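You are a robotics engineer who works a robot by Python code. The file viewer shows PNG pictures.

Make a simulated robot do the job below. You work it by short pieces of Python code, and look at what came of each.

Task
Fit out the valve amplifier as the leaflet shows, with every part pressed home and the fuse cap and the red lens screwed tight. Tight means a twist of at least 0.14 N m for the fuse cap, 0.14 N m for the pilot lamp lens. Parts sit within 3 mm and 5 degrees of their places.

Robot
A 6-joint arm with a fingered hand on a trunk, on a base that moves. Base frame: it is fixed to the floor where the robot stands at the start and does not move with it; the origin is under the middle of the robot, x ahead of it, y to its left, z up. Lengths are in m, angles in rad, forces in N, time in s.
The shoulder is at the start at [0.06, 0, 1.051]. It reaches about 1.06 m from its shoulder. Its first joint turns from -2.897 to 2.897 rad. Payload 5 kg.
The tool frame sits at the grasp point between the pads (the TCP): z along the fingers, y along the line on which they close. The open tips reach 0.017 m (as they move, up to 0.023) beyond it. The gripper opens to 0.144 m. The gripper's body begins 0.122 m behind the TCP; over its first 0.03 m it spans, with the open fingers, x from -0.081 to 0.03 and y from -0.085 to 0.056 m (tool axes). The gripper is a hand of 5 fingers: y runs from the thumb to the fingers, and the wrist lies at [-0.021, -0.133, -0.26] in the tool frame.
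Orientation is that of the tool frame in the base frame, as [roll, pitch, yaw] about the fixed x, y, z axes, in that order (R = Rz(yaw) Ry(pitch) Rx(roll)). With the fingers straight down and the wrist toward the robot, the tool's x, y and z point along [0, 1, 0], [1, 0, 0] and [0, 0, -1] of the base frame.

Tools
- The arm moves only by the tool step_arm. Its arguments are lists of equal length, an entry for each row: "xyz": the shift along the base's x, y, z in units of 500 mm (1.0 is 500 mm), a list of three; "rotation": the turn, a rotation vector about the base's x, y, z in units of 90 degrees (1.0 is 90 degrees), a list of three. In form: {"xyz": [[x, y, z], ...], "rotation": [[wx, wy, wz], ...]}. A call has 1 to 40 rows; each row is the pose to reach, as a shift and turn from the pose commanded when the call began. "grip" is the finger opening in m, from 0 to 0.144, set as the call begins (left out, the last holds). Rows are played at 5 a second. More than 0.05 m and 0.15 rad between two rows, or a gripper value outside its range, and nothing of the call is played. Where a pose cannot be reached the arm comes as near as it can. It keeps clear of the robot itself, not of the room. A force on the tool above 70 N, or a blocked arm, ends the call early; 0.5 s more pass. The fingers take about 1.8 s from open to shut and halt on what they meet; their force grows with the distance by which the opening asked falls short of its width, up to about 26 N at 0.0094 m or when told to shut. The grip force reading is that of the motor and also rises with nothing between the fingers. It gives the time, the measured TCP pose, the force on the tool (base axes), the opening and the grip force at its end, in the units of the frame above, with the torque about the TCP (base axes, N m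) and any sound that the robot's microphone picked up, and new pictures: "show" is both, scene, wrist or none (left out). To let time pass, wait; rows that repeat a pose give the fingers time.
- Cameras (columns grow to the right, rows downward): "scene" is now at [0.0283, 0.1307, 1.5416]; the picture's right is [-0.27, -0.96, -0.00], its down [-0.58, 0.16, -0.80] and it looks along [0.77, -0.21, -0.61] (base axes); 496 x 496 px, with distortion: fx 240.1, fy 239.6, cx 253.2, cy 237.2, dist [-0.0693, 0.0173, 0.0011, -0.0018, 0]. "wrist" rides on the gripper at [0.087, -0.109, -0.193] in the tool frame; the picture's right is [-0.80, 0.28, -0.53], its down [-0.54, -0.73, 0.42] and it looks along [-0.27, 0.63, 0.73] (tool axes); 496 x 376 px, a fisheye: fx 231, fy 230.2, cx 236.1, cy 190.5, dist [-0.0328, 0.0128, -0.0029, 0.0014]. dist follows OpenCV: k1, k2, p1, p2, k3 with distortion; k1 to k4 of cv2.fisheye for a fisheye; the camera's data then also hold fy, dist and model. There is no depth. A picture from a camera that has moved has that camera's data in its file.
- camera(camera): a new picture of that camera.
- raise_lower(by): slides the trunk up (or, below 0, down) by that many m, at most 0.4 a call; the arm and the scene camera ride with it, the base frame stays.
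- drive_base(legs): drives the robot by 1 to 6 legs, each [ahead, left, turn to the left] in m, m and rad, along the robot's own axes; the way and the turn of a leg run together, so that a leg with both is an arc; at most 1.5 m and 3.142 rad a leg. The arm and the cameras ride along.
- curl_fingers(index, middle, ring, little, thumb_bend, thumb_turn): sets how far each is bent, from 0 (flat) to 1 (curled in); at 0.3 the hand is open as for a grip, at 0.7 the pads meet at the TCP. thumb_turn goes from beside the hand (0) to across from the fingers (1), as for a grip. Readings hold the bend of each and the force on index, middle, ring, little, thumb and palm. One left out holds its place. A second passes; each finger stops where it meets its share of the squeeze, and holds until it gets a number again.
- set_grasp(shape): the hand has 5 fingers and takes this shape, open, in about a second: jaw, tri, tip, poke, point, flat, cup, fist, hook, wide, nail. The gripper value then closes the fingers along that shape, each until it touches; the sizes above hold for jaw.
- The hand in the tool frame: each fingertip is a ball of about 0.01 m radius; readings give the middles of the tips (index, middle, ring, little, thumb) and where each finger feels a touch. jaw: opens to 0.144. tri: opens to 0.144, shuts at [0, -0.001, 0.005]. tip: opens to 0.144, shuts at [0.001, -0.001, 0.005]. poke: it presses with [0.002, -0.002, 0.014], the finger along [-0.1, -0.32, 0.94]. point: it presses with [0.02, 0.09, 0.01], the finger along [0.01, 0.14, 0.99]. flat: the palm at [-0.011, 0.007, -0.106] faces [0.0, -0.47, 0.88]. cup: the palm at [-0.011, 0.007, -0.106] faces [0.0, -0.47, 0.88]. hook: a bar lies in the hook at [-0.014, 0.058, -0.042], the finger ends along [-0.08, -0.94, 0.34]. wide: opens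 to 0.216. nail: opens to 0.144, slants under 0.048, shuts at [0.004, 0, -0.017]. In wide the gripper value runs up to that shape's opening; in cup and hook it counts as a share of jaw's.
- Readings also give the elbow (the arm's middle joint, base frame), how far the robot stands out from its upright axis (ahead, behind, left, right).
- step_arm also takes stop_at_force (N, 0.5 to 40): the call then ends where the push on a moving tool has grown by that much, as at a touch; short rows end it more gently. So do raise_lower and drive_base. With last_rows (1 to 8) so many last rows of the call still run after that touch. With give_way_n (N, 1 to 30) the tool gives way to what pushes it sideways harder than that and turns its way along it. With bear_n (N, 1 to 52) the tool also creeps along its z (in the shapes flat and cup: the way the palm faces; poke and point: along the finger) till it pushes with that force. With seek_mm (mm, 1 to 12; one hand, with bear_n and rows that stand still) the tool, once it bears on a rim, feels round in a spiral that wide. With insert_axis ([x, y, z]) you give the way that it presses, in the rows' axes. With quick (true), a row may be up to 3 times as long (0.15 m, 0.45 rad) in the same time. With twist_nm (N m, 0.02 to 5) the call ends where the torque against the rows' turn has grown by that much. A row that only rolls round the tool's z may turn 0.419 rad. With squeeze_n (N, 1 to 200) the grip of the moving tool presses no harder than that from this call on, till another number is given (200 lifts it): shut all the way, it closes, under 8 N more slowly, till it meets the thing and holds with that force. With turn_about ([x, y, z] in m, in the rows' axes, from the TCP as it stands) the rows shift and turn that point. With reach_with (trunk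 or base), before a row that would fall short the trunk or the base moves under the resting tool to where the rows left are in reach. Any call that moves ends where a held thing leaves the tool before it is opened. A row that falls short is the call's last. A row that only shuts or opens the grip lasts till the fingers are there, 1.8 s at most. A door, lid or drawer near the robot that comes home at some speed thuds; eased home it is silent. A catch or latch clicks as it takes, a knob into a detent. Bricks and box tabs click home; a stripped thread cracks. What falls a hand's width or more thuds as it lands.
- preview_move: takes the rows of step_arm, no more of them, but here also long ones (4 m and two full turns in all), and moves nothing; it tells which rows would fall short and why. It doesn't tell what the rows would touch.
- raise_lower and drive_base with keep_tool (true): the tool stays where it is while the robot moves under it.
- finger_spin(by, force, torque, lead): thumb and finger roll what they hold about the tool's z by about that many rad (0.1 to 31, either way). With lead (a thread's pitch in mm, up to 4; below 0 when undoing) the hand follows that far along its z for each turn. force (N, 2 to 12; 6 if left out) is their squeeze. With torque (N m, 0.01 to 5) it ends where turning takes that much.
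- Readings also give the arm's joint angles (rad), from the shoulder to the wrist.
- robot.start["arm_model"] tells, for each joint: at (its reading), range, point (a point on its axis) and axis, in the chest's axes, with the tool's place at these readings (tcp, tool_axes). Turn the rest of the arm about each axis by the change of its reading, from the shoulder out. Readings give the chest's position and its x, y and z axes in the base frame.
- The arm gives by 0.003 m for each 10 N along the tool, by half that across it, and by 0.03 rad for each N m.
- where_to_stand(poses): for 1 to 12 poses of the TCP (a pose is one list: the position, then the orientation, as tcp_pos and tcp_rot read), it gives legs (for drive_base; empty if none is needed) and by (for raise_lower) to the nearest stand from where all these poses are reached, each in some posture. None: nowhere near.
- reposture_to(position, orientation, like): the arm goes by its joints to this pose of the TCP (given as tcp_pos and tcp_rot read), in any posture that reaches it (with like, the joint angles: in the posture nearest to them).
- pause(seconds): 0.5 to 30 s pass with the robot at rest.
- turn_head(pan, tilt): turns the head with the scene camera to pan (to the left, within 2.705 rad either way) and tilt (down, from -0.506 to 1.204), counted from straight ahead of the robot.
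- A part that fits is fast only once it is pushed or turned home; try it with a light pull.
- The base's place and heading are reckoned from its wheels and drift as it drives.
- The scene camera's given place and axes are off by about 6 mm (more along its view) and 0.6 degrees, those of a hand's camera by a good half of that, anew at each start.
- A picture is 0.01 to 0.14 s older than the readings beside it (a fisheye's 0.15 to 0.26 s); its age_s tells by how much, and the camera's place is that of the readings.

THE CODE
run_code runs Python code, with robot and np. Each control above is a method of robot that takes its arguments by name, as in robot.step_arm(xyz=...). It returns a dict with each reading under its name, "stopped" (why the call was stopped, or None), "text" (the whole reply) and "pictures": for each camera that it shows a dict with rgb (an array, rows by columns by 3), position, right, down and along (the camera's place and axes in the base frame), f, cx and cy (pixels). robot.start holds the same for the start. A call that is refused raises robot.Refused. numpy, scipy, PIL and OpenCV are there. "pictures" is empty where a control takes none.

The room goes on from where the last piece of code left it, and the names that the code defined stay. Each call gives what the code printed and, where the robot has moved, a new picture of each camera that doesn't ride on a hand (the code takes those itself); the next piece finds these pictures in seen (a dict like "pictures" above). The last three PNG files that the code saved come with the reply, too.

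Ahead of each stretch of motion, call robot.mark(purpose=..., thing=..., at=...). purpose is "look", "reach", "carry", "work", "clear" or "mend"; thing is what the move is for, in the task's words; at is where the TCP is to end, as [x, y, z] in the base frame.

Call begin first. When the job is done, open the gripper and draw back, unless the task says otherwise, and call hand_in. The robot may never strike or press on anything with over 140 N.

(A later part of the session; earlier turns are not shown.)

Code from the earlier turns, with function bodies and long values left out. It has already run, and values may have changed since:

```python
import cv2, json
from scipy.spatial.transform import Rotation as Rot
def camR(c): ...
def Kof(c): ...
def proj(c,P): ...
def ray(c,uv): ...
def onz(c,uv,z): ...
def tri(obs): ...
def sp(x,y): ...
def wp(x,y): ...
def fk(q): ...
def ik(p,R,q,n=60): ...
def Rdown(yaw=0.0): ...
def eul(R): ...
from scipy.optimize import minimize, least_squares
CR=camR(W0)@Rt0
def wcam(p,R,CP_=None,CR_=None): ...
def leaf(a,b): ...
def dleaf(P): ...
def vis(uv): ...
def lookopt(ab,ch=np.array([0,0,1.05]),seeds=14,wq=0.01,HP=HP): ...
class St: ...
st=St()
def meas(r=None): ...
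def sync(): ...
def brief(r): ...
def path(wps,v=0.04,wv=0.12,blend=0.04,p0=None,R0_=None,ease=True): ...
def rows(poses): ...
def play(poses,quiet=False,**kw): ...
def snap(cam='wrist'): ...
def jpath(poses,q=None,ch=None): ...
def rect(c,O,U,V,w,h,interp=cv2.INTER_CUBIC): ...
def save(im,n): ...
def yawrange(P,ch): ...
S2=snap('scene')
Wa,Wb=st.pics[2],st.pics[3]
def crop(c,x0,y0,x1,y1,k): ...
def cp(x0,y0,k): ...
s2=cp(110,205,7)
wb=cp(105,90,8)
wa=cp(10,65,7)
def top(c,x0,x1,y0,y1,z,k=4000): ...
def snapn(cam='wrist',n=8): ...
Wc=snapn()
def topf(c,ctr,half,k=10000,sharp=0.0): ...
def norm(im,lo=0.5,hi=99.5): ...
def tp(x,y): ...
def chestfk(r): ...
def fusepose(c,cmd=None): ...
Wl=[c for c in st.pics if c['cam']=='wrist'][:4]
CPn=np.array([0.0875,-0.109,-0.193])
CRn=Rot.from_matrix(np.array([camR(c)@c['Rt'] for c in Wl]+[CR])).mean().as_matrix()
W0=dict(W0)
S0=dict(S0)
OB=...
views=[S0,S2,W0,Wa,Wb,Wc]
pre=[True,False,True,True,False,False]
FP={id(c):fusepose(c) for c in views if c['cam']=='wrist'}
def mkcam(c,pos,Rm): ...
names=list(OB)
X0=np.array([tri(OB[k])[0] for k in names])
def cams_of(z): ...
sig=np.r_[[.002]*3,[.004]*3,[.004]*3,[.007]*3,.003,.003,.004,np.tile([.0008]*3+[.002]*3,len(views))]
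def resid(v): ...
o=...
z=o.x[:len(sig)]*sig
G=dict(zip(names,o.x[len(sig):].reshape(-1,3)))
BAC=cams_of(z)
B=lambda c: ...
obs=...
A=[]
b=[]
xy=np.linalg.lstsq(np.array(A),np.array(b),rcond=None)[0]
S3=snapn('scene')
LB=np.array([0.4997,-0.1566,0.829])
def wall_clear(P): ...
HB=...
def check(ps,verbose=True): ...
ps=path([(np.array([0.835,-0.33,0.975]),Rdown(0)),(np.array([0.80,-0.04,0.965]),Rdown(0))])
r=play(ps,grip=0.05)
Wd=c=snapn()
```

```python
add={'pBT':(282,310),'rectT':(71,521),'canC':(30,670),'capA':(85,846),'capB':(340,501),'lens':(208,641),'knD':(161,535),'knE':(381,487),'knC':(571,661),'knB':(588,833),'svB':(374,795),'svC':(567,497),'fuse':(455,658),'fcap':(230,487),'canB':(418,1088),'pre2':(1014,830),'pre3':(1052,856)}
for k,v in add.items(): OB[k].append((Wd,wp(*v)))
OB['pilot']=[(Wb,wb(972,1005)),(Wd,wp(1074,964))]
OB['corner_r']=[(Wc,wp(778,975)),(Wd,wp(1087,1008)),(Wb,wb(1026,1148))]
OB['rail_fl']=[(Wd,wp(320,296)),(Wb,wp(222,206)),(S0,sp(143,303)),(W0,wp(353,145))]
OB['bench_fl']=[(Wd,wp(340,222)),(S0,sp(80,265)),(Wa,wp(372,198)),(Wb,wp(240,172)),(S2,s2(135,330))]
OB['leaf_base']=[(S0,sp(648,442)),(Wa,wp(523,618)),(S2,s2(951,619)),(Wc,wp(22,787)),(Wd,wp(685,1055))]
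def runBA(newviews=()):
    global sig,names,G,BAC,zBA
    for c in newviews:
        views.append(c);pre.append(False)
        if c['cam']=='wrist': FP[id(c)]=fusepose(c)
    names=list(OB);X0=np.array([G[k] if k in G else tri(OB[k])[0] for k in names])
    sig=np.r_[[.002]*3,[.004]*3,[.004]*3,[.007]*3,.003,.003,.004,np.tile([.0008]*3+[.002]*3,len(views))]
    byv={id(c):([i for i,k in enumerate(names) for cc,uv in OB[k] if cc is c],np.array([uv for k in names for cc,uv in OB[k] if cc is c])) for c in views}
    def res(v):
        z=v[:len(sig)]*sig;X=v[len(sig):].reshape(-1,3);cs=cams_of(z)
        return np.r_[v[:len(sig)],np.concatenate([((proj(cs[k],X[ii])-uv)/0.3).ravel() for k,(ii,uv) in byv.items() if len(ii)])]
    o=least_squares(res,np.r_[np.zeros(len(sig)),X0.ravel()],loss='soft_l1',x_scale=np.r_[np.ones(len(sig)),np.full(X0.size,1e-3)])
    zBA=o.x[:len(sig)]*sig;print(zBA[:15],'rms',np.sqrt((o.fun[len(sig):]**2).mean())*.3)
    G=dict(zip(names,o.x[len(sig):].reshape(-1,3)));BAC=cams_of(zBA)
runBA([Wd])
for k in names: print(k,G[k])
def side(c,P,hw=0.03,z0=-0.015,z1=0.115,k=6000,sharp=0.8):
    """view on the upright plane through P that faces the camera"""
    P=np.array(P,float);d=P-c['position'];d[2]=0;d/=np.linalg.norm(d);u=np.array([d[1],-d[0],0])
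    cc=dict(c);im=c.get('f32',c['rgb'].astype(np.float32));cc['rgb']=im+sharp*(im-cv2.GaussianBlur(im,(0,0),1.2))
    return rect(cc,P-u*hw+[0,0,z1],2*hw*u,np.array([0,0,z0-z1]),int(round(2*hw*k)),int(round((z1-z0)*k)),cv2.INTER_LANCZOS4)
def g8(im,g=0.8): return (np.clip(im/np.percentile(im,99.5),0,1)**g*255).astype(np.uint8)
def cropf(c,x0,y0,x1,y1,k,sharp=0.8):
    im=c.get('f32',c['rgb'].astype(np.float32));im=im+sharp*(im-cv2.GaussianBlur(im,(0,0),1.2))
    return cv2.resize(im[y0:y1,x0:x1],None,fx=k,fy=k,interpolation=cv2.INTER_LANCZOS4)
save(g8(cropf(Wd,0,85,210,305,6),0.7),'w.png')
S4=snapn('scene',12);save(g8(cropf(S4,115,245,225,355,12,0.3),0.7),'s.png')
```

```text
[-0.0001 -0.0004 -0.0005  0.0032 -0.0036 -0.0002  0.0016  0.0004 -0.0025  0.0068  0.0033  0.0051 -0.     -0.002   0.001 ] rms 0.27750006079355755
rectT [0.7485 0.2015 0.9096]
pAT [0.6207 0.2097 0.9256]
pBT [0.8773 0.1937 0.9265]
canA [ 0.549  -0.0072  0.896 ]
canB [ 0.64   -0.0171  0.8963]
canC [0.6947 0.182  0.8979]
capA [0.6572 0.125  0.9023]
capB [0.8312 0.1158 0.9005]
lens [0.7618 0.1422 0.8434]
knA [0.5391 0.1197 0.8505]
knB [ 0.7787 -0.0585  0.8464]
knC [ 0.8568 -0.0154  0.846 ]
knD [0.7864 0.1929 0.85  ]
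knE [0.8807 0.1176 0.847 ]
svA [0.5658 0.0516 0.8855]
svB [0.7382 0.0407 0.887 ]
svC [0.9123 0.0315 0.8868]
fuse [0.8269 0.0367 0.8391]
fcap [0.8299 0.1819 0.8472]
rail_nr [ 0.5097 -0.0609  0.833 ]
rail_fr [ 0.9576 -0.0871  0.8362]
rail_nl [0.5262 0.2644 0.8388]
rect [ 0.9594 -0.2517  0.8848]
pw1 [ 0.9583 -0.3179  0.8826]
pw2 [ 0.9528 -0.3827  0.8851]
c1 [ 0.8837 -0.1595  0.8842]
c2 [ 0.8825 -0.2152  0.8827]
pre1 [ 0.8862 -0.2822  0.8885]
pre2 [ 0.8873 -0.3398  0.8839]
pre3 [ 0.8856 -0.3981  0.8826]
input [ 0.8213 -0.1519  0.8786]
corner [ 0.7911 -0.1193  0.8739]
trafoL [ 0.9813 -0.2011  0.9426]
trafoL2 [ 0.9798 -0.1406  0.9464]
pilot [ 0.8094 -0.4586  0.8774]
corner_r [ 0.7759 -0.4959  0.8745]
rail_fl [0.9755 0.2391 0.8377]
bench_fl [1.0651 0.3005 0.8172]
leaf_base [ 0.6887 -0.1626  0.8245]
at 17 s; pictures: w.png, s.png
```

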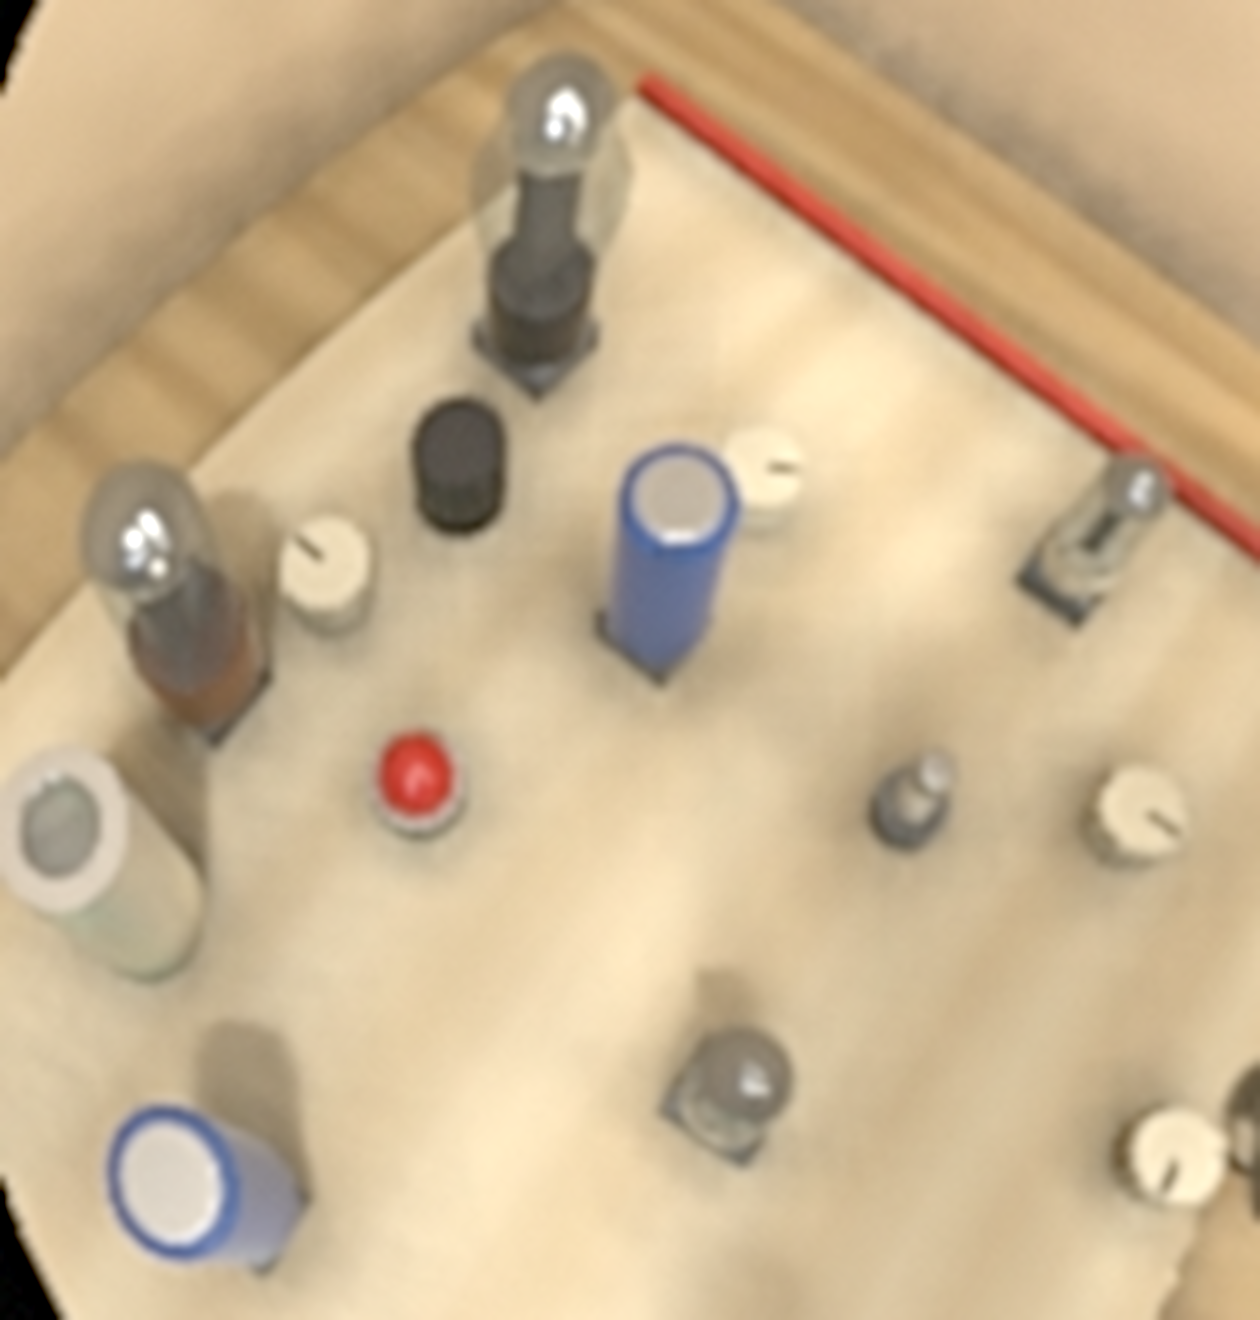

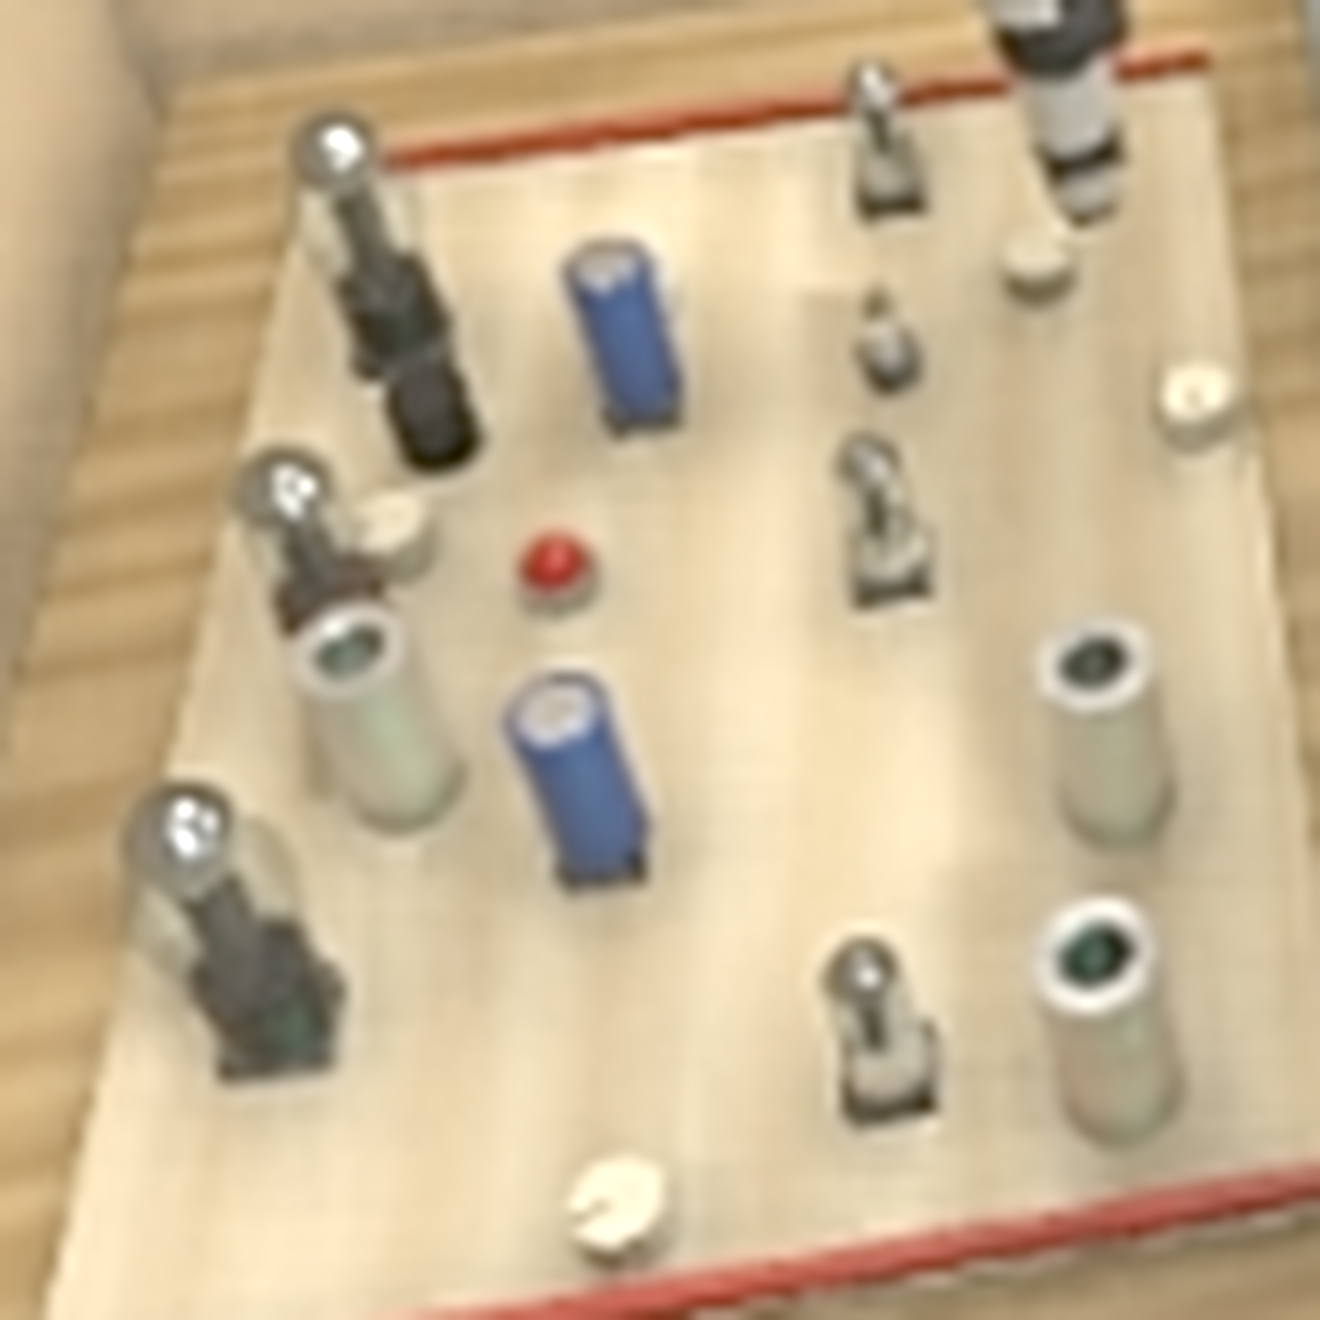

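```python
def Rg(yaw,lean=0.,pitch=0.):
    """yaw in degrees; lean tips the wrist to the right; pitch tips it back toward the robot"""
    return Rot.from_euler('z',yaw,degrees=True).as_matrix()@Rot.from_euler('x',lean,degrees=True).as_matrix()@Rot.from_euler('y',-pitch,degrees=True).as_matrix()@Rdown(0)
R=Rg(-22,15);print(R@np.array([0.091,-0.118,-0.204]))
gp=np.array([-0.0003,0.0017,0.005])
def at(P,R,g=None): return (np.array(P,float)-R@(gp if g is None else g),R)
hov=at([0.7485,0.2015,0.942],R)
ps=path([(np.array([0.765,0.14,0.97]),Rg(-16,13)),hov])
ok=check(ps);check(ps+path([at([0.7485,0.2015,0.882],R)],p0=hov[0],R0_=R))
print(robot.preview_move(**rows([at([0.959,-0.252,0.99],R),at([0.959,-0.252,0.92],R)]))['text'])
assert ok
r=play(ps,grip=0.044);print(r['fingertips'],r['stands out']);We=c=snapn()
save(cv2.resize(c['rgb'],None,fx=3,fy=3,interpolation=cv2.INTER_CUBIC),'w.png')
S5=snapn('scene');save(g8(cropf(S5,70,170,230,350,7,0.3),0.7),'s.png')
```

```text
[-0.0963  0.0767  0.2206]
n=9 leaf 0.096 wall 0.017 shelf 0.150 ikerr 0.0000 dqmax 0.19 qend [-0.66  0.4   0.    1.68 -0.96  0.75  1.47] ['every row is in reach']
n=12 leaf 0.096 wall 0.017 shelf 0.150 ikerr 0.0000 dqmax 0.19 qend [-0.66  0.48  0.    1.73 -1.06  0.65  1.65] ['every row is in reach']
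every row is in reach
fingertips at the last pose, as now bent (base frame): [[0.995, -0.253, 0.922], [0.985, -0.275, 0.916], [0.928, -0.298, 0.991], [0.919, -0.314, 0.996], [0.924, -0.237, 0.921]]
stopped: None | time_s=19.2 tcp_pos=[0.7467, 0.2014, 0.9466] tcp_rot=[3.139, -0.262, 1.183] force=[0.6, 0.9, 0.0] wrist_torque=[-0.01, 0.04, 0.01] width=0.0433 gripper_force=0.0 finger forces=[0.0, 0.0, 0.1, 0.0, 0.0, 0.0]
    joints allow a turn about the tool's z of : [1.571, -0.524]
[[0.0122, 0.0326, 0.0056], [-0.0129, 0.0314, 0.0052], [-0.0354, -0.0097, -0.0782], [-0.0516, -0.0123, -0.0871], [-0.0002, -0.033, 0.0041]] [0.73, 0.319, 0.464, 0.319]
at 19 s; pictures: scene, w.png, s.png
```

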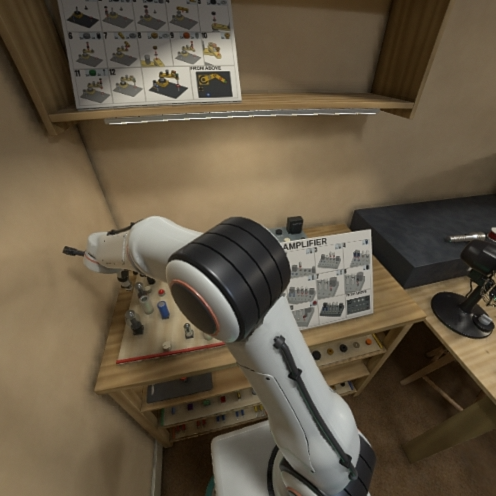

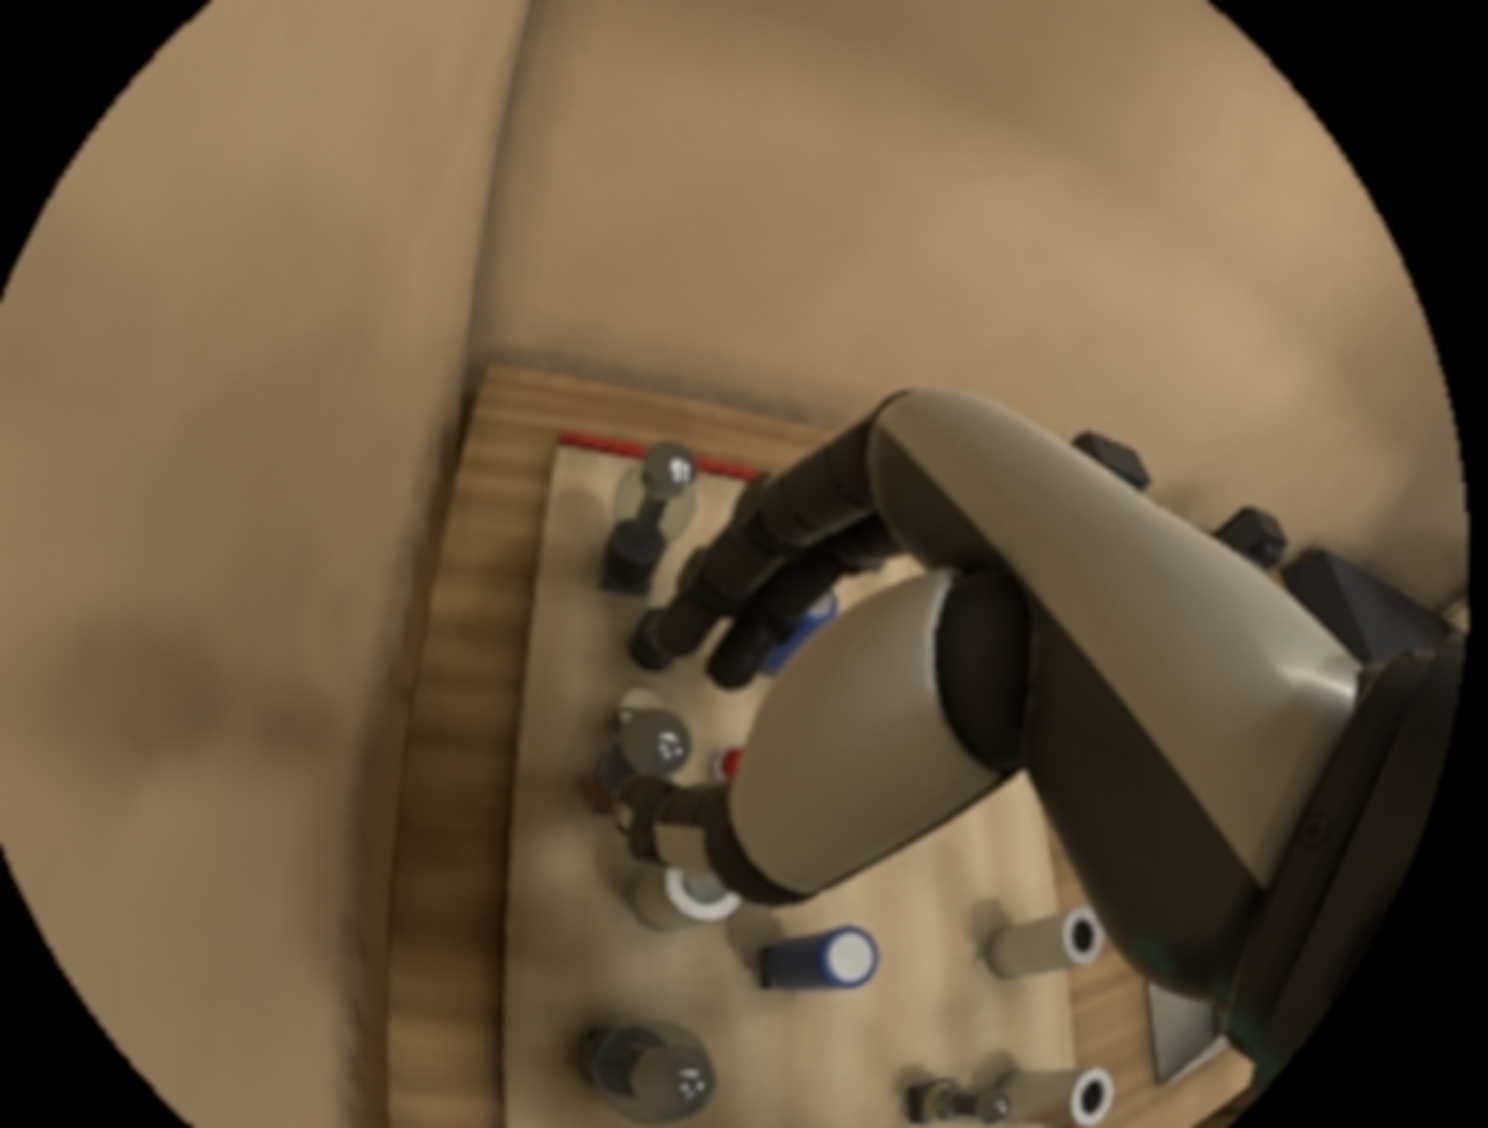

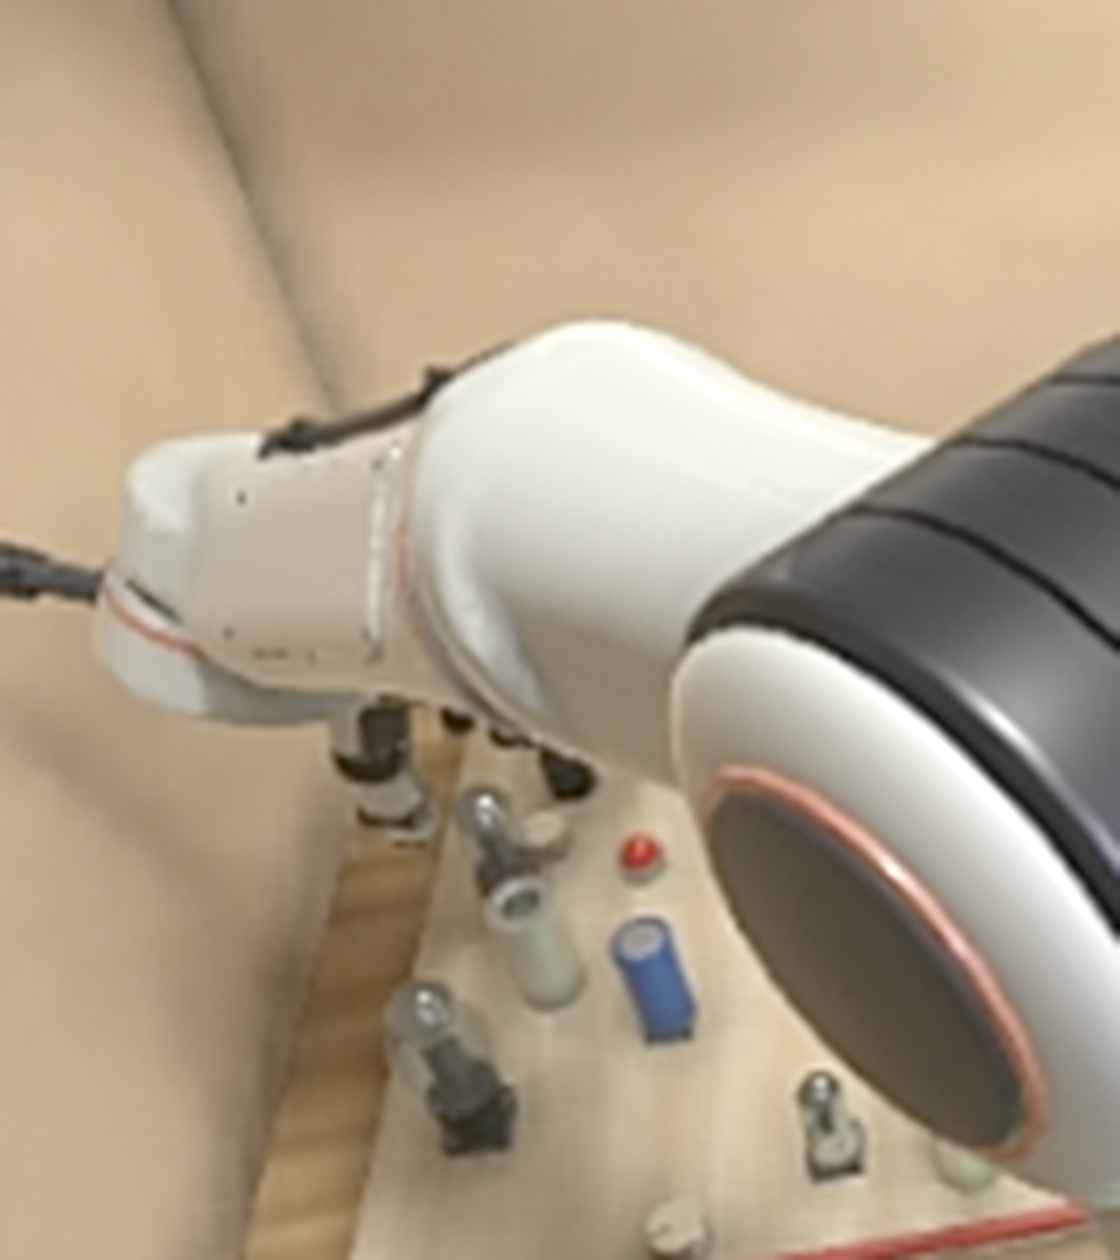

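```python
add={'rail_fl':(560,438),'bench_fl':(491,365),'capA':(849,957),'canB':(1083,935),'canA':(1093,1096),'canC':(705,884),'leaf_base':(1149,985)}
del add['leaf_base']
for k,v in add.items(): OB[k].append((We,wp(*v)))
# dome centres (outline middles, not the highlights)
wd=cp(0,85,6);s4=cp(115,245,12)
OB['rectT']=[(Wd,wd(146,530)),(We,wp(655,742)),(Wa,wa(532,245)),(S2,s4(286,492)),(Wb,wp(83,278))]
OB['pBT']=[(Wd,wd(562,115)),(We,wp(671,469)),(Wa,wa(762,75)),(S2,s4(334,153)),(Wb,wp(184,198))]
OB['pAT']=[(We,wp(672,1080)),(Wa,wa(275,405)),(S2,s4(180,833)),(S0,sp(173,506))]
OB['svA']=[(We,wp(992,1106)),(Wa,wa(492,836)),(S2,s4(862,970)),(S0,sp(422,561))]
runBA([We])
for k in ['rectT','pAT','pBT','canC','canA','canB','capA','capB','svA','svB','svC','rail_fl','rail_nr','rect','c1']: print(k,G[k])
ims=[side(B(c),[G[k][0],G[k][1],0.83]) for k,c in[('rectT',Wd),('rectT',Wa),('pBT',Wd),('pBT',We)]]
im=g8(np.hstack(ims),0.7).copy()
for zz in np.arange(0.83,0.945,0.01):
    y=int(round((0.945-zz)*6000));cv2.putText(im,f'{zz:.2f}',(2,y+4),0,0.45,(0,0,255),1)
    for j in range(4): cv2.line(im,(180+360*j-6,y),(180+360*j+6,y),(0,255,0),1)
save(im,'a.png')
save(g8(cropf(We,170,190,270,330,9),0.6),'w.png')
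```

```text
[-0.0002  0.002  -0.002   0.0028 -0.0045 -0.0003  0.0018  0.001  -0.0008  0.0053  0.0033  0.0045 -0.0007 -0.0016  0.0013] rms 0.2792952005231953
rectT [0.7528 0.2037 0.9081]
pAT [0.6228 0.2113 0.9257]
pBT [0.88   0.1951 0.9273]
canC [0.6977 0.184  0.8974]
canA [ 0.5517 -0.0067  0.8967]
canB [ 0.6428 -0.0165  0.8969]
capA [0.6601 0.1268 0.9011]
capB [0.8346 0.1169 0.9011]
svA [0.5682 0.052  0.8861]
svB [0.7413 0.0415 0.8874]
svC [0.9157 0.0322 0.8878]
rail_fl [0.9787 0.2397 0.8394]
rail_nr [ 0.5123 -0.0605  0.833 ]
rect [ 0.9627 -0.2518  0.8861]
c1 [ 0.8869 -0.1593  0.8852]
at 19 s; pictures: a.png, w.png
```

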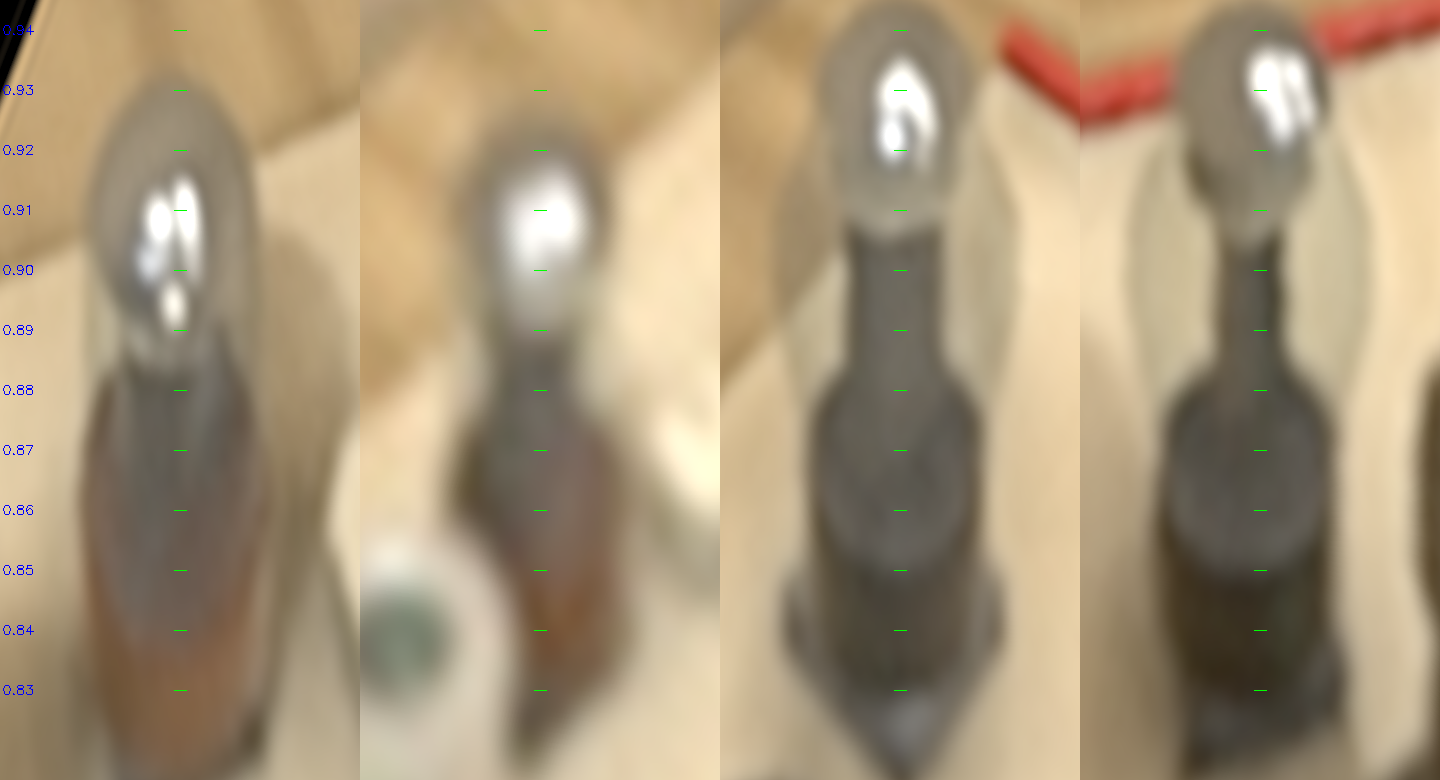

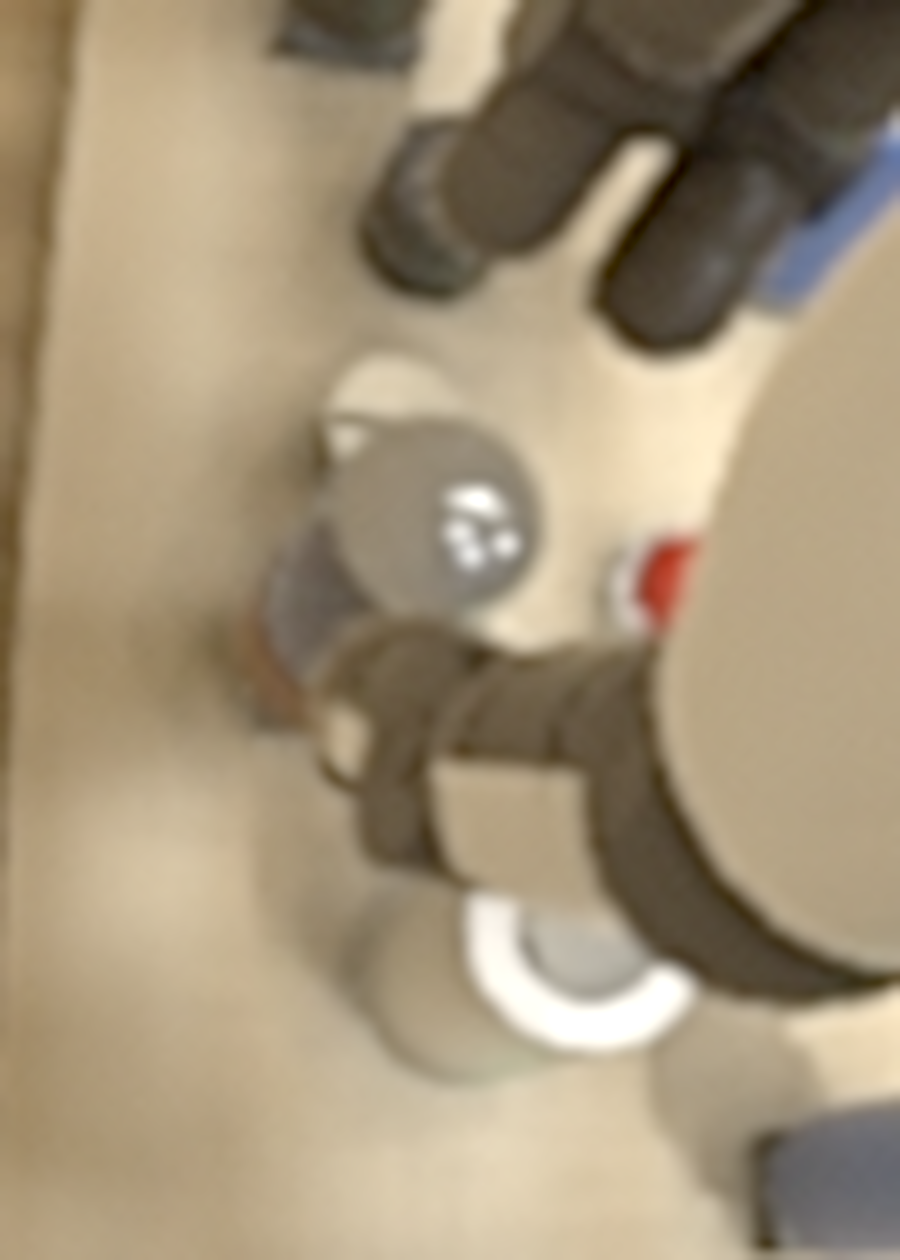

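```python
def toolcam(z=None):
    z=zBA if z is None else z
    return mkcam({k:W0[k] for k in('f','fy','cx','cy','dist','model')},CPn+z[:3],Rot.from_rotvec(z[3:6]).as_matrix()@CRn)
def circ(P,r,n=(0,0,1),N=72):
    n=np.array(n,float);n/=np.linalg.norm(n);a=np.cross(n,[0.3,1,0.1]);a/=np.linalg.norm(a);b=np.cross(n,a);t=np.linspace(0,2*np.pi,N+1)[:,None]
    return np.array(P)+r*(np.cos(t)*a+np.sin(t)*b)
def draw(im,uv,x0,y0,k,col=(0,255,0)):
    q=((np.atleast_2d(uv)-[x0,y0]+.5)*k-.5)*16
    if len(q)==1: cv2.circle(im,tuple(int(v) for v in q[0]),32,col,-1,cv2.LINE_AA,4)
    else: cv2.polylines(im,[q.astype(np.int32)],False,col,1,cv2.LINE_AA,4)
out=[]
for c in (st.pics[0],Wc,Wd):
    im=g8(cropf(c,180,160,290,335,5),0.6).copy()
    for z,col in((np.zeros(6),(255,0,0)),(zBA,(0,255,0))):
        tc=toolcam(z)
        for P in np.array(c['r']['fingertips'])[[0,1,4]]: draw(im,proj(tc,circ(P,0.01,P-tc['position'])),180,160,5,col)
    out.append(im)
save(np.hstack(out),'a.png')
```

```text
at 19 s; pictures: a.png
```

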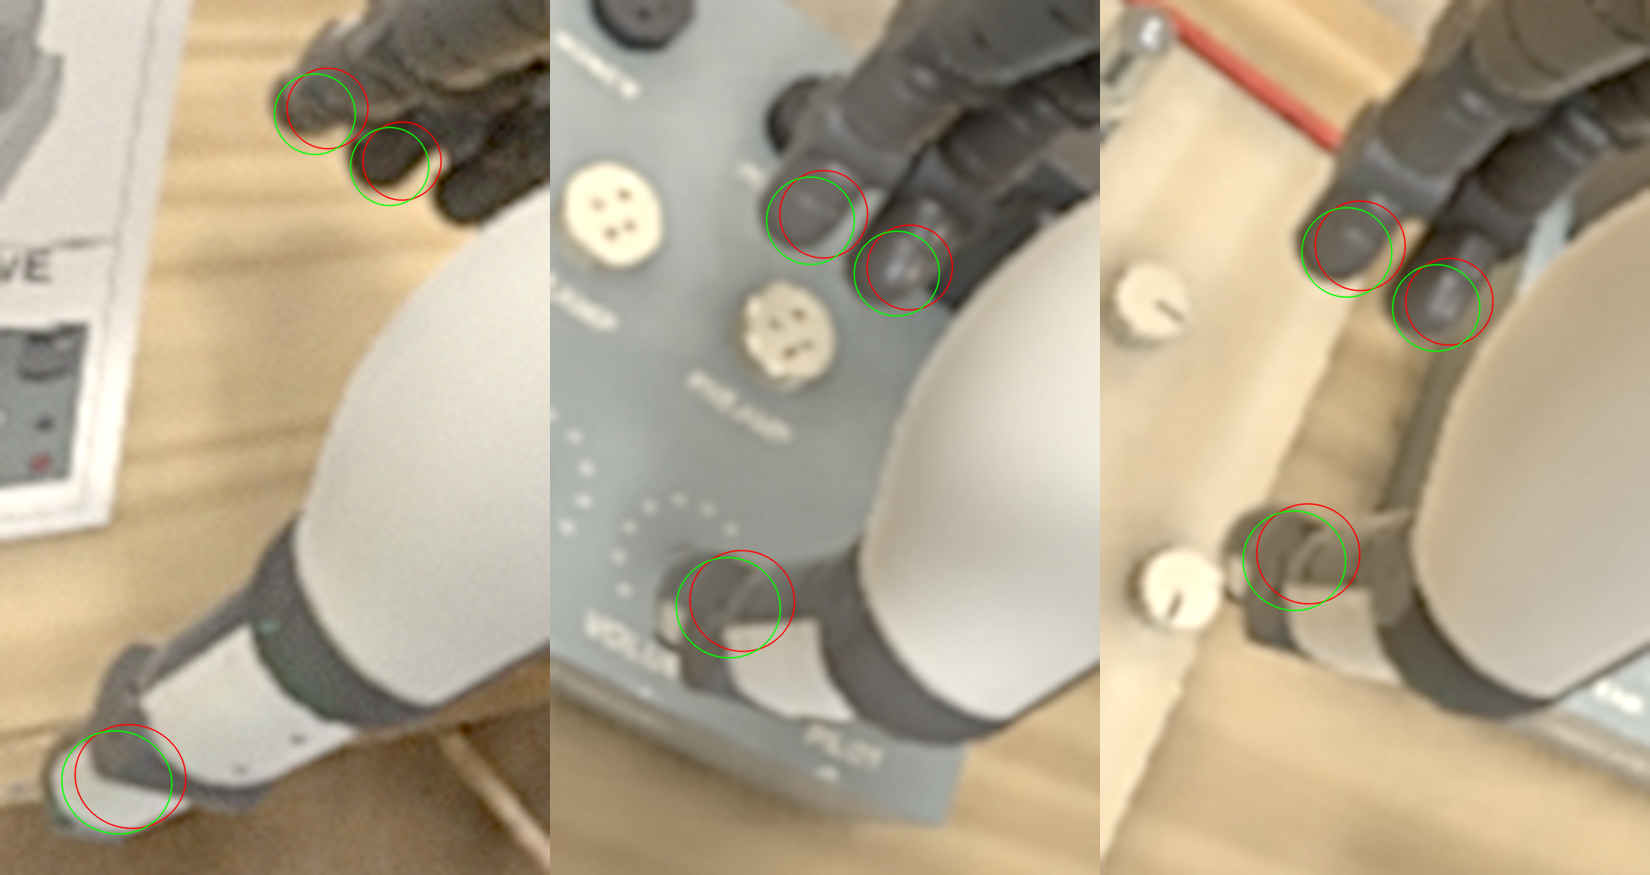

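```python
R=Rg(-22,15)
tgt=np.array([G['rectT'][0]+0.0003,G['rectT'][1]-0.0003,0.882])
ps=path([at(tgt+[0,0,0.035],R),at(tgt,R)],v=0.025,blend=0.01)
assert check(ps)
r=play(ps);Wf=snapn()
r=play([(st.p,st.R)]*2,grip=0.0,squeeze_n=12);print(r['text']);Wg=snapn()
save(np.hstack([g8(cropf(c,170,180,280,330,7),0.6) for c in(Wf,Wg)]),'w.png')
```

```text
n=5 leaf 0.263 wall 0.015 shelf 0.226 ikerr 0.0000 dqmax 0.06 qend [-0.65  0.49  0.    1.71 -1.05  0.65  1.64] ['every row is in reach']
stopped: None | time_s=20.6 tcp_pos=[0.751, 0.2041, 0.8851] tcp_rot=[3.141, -0.26, 1.185] force=[-0.8, -0.8, 0.2] wrist_torque=[0.06, -0.03, 0.03] width=0.0433 gripper_force=0.0 finger forces=[0.0, 0.0, 0.1, 0.1, 0.1, 0.0]
    joints allow a turn about the tool's z of : [1.745, -0.524]
stopped: None | time_s=22.1 tcp_pos=[0.7512, 0.204, 0.8852] tcp_rot=[3.141, -0.26, 1.185] force=[0.9, -0.2, 0.0] wrist_torque=[-0.06, -0.05, 0.0] width=0.0195 gripper_force=8.7 finger forces=[3.0, 6.2, 0.1, 0.0, 7.8, 0.0]
    mean force : [-0.03, -0.32, 0.44]
    touch : [[0.0063, 0.0112, 0.0048], [-0.0109, 0.0131, 0.0076], None, None, [-0.0016, -0.016, 0.003]]
    joints allow a turn about the tool's z of : [1.745, -0.524]
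time_s: 22.1
tcp_pos: [0.7512, 0.204, 0.8852]
tcp_rot: [3.141, -0.26, 1.185]
force: [0.9, -0.2, 0.0]
mean force: [-0.03, -0.32, 0.44]
wrist_torque: [-0.06, -0.05, 0.0]
width: 0.0195
gripper_force: 8.7
shape: tri
bend: [0.66, 0.64, 0.97, 0.98, 0.63, 1.0]
finger forces: [3.0, 6.2, 0.1, 0.0, 7.8, 0.0]
fingertips: [[0.0125, 0.0164, 0.0058], [-0.0118, 0.0203, 0.0055], [-0.0352, -0.0099, -0.0811], [-0.0513, -0.0109, -0.0905], [0.0001, -0.024, 0.0039]]
touch: [[0.0063, 0.0112, 0.0048], [-0.0109, 0.0131, 0.0076], -, -, [-0.0016, -0.016, 0.003]]
joint angles: [-0.654, 0.492, 0.0, 1.709, -1.058, 0.658, 1.641]
elbow: [0.3115, -0.0459, 1.3414]
joints allow a turn about the tool's z of: [1.745, -0.524]
trunk travel left (down, up): [-0.46, 0.13]
robot x, y, heading: [0.0904, -0.1681, 0.001]
stands out: [0.726, 0.319, 0.465, 0.319]
chest position: [0.0931, -0.1675, 1.0495]
chest axes: [[1.0, 0.0025, -0.0011], [-0.0025, 1.0, -0.0014], [0.0011, 0.0014, 1.0]]
head pan, tilt: [-0.272, 0.651]
at 22 s; pictures: scene, w.png
```

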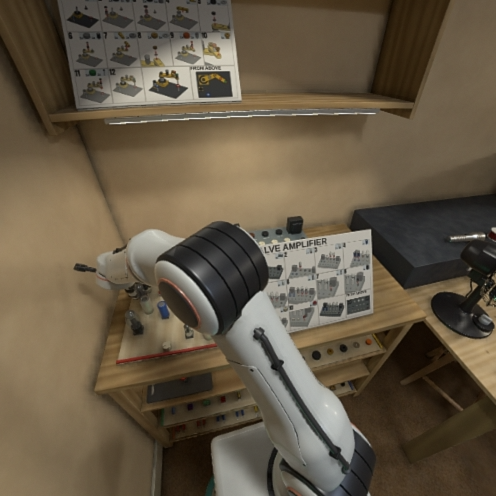

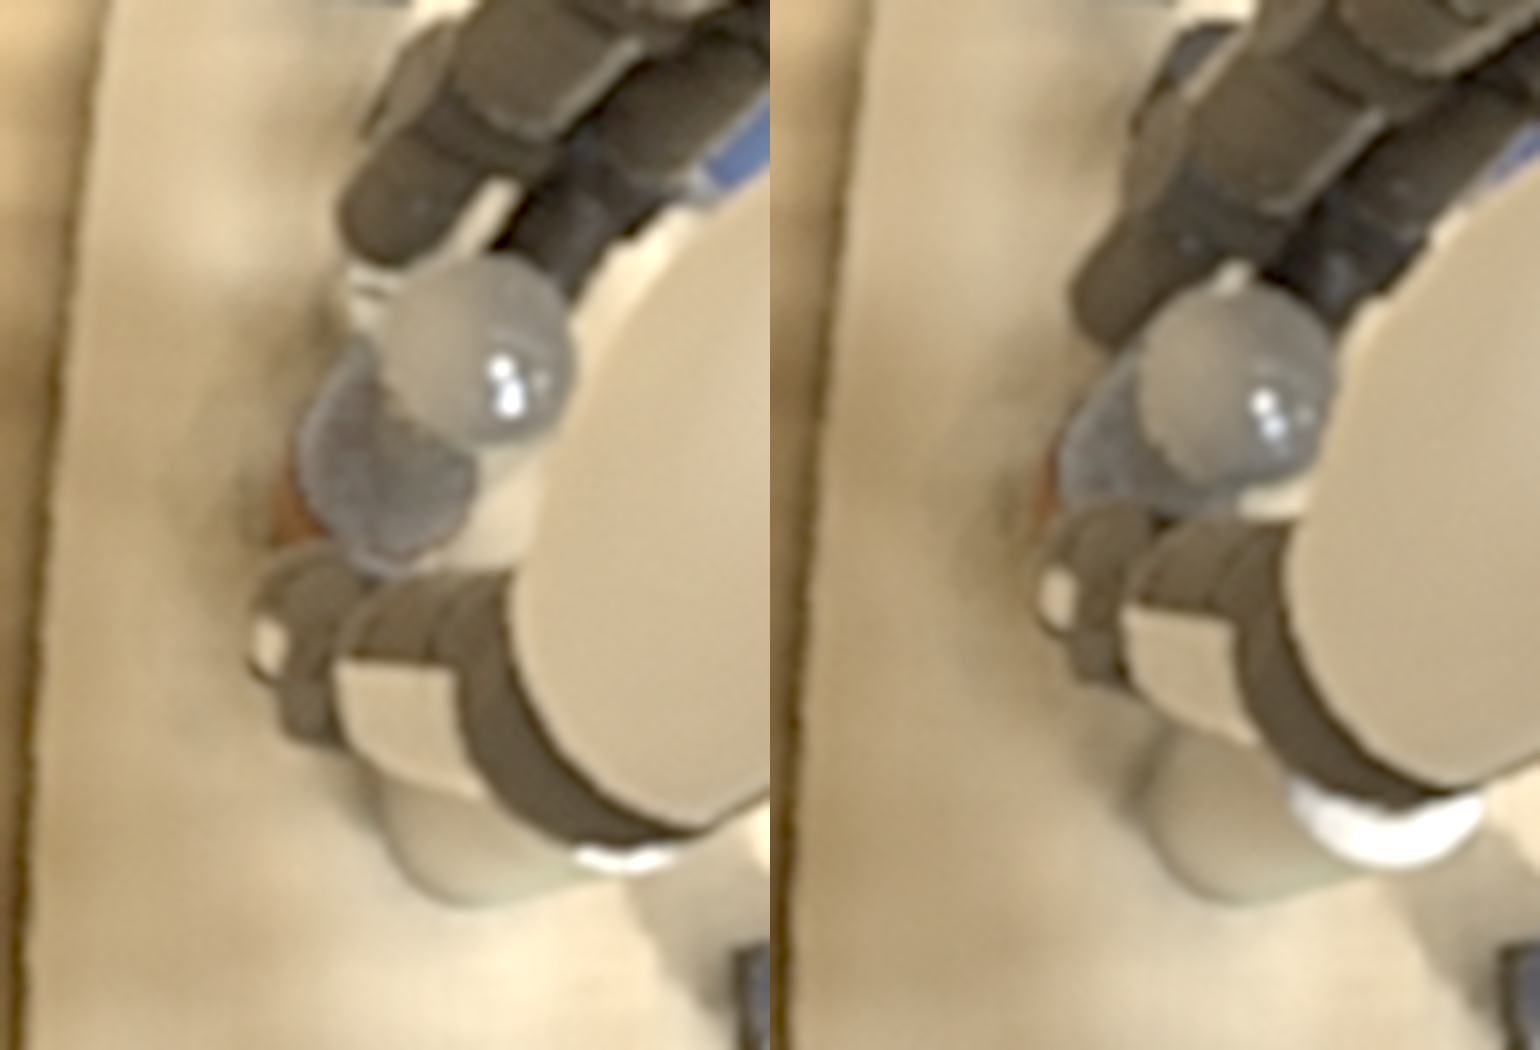

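```python
robot.mark(purpose='carry',thing='rectifier valve',at=[0.961,-0.252,0.93])
p0=st.p.copy()
ps=path([(p0+[0,0,0.05],R),(p0+[0.015,-0.04,0.06],R)],v=0.025,blend=0.012)
assert check(ps)
r=play(ps);print(r['fingertips'],r['touch']);Wh=c=snapn(n=12)
save(g8(cropf(c,130,150,280,330,7),0.6),'w.png')
```

```text
n=6 leaf 0.242 wall 0.015 shelf 0.210 ikerr 0.0000 dqmax 0.07 qend [-0.58  0.39  0.    1.7  -0.91  0.69  1.4 ] ['every row is in reach']
stopped: None | time_s=23.6 tcp_pos=[0.7662, 0.1636, 0.9469] tcp_rot=[-3.14, -0.26, 1.186] force=[0.1, -0.2, -1.0] wrist_torque=[-0.01, 0.01, 0.01] width=0.0185 gripper_force=8.4 finger forces=[3.6, 5.9, 0.1, 0.1, 8.8, 0.1]
    touch : [[0.0059, 0.0103, 0.0052], [-0.0096, 0.0132, 0.007], None, None, [-0.0014, -0.0154, 0.0029]]
    joints allow a turn about the tool's z of : [1.571, -0.349]
[[0.0132, 0.0146, 0.0062], [-0.012, 0.0195, 0.006], [-0.0345, -0.0064, -0.0933], [-0.0519, -0.0083, -0.1006], [0.0001, -0.024, 0.0039]] [[0.0059, 0.0103, 0.0052], [-0.0096, 0.0132, 0.007], None, None, [-0.0014, -0.0154, 0.0029]]
at 24 s; pictures: scene, w.png
```

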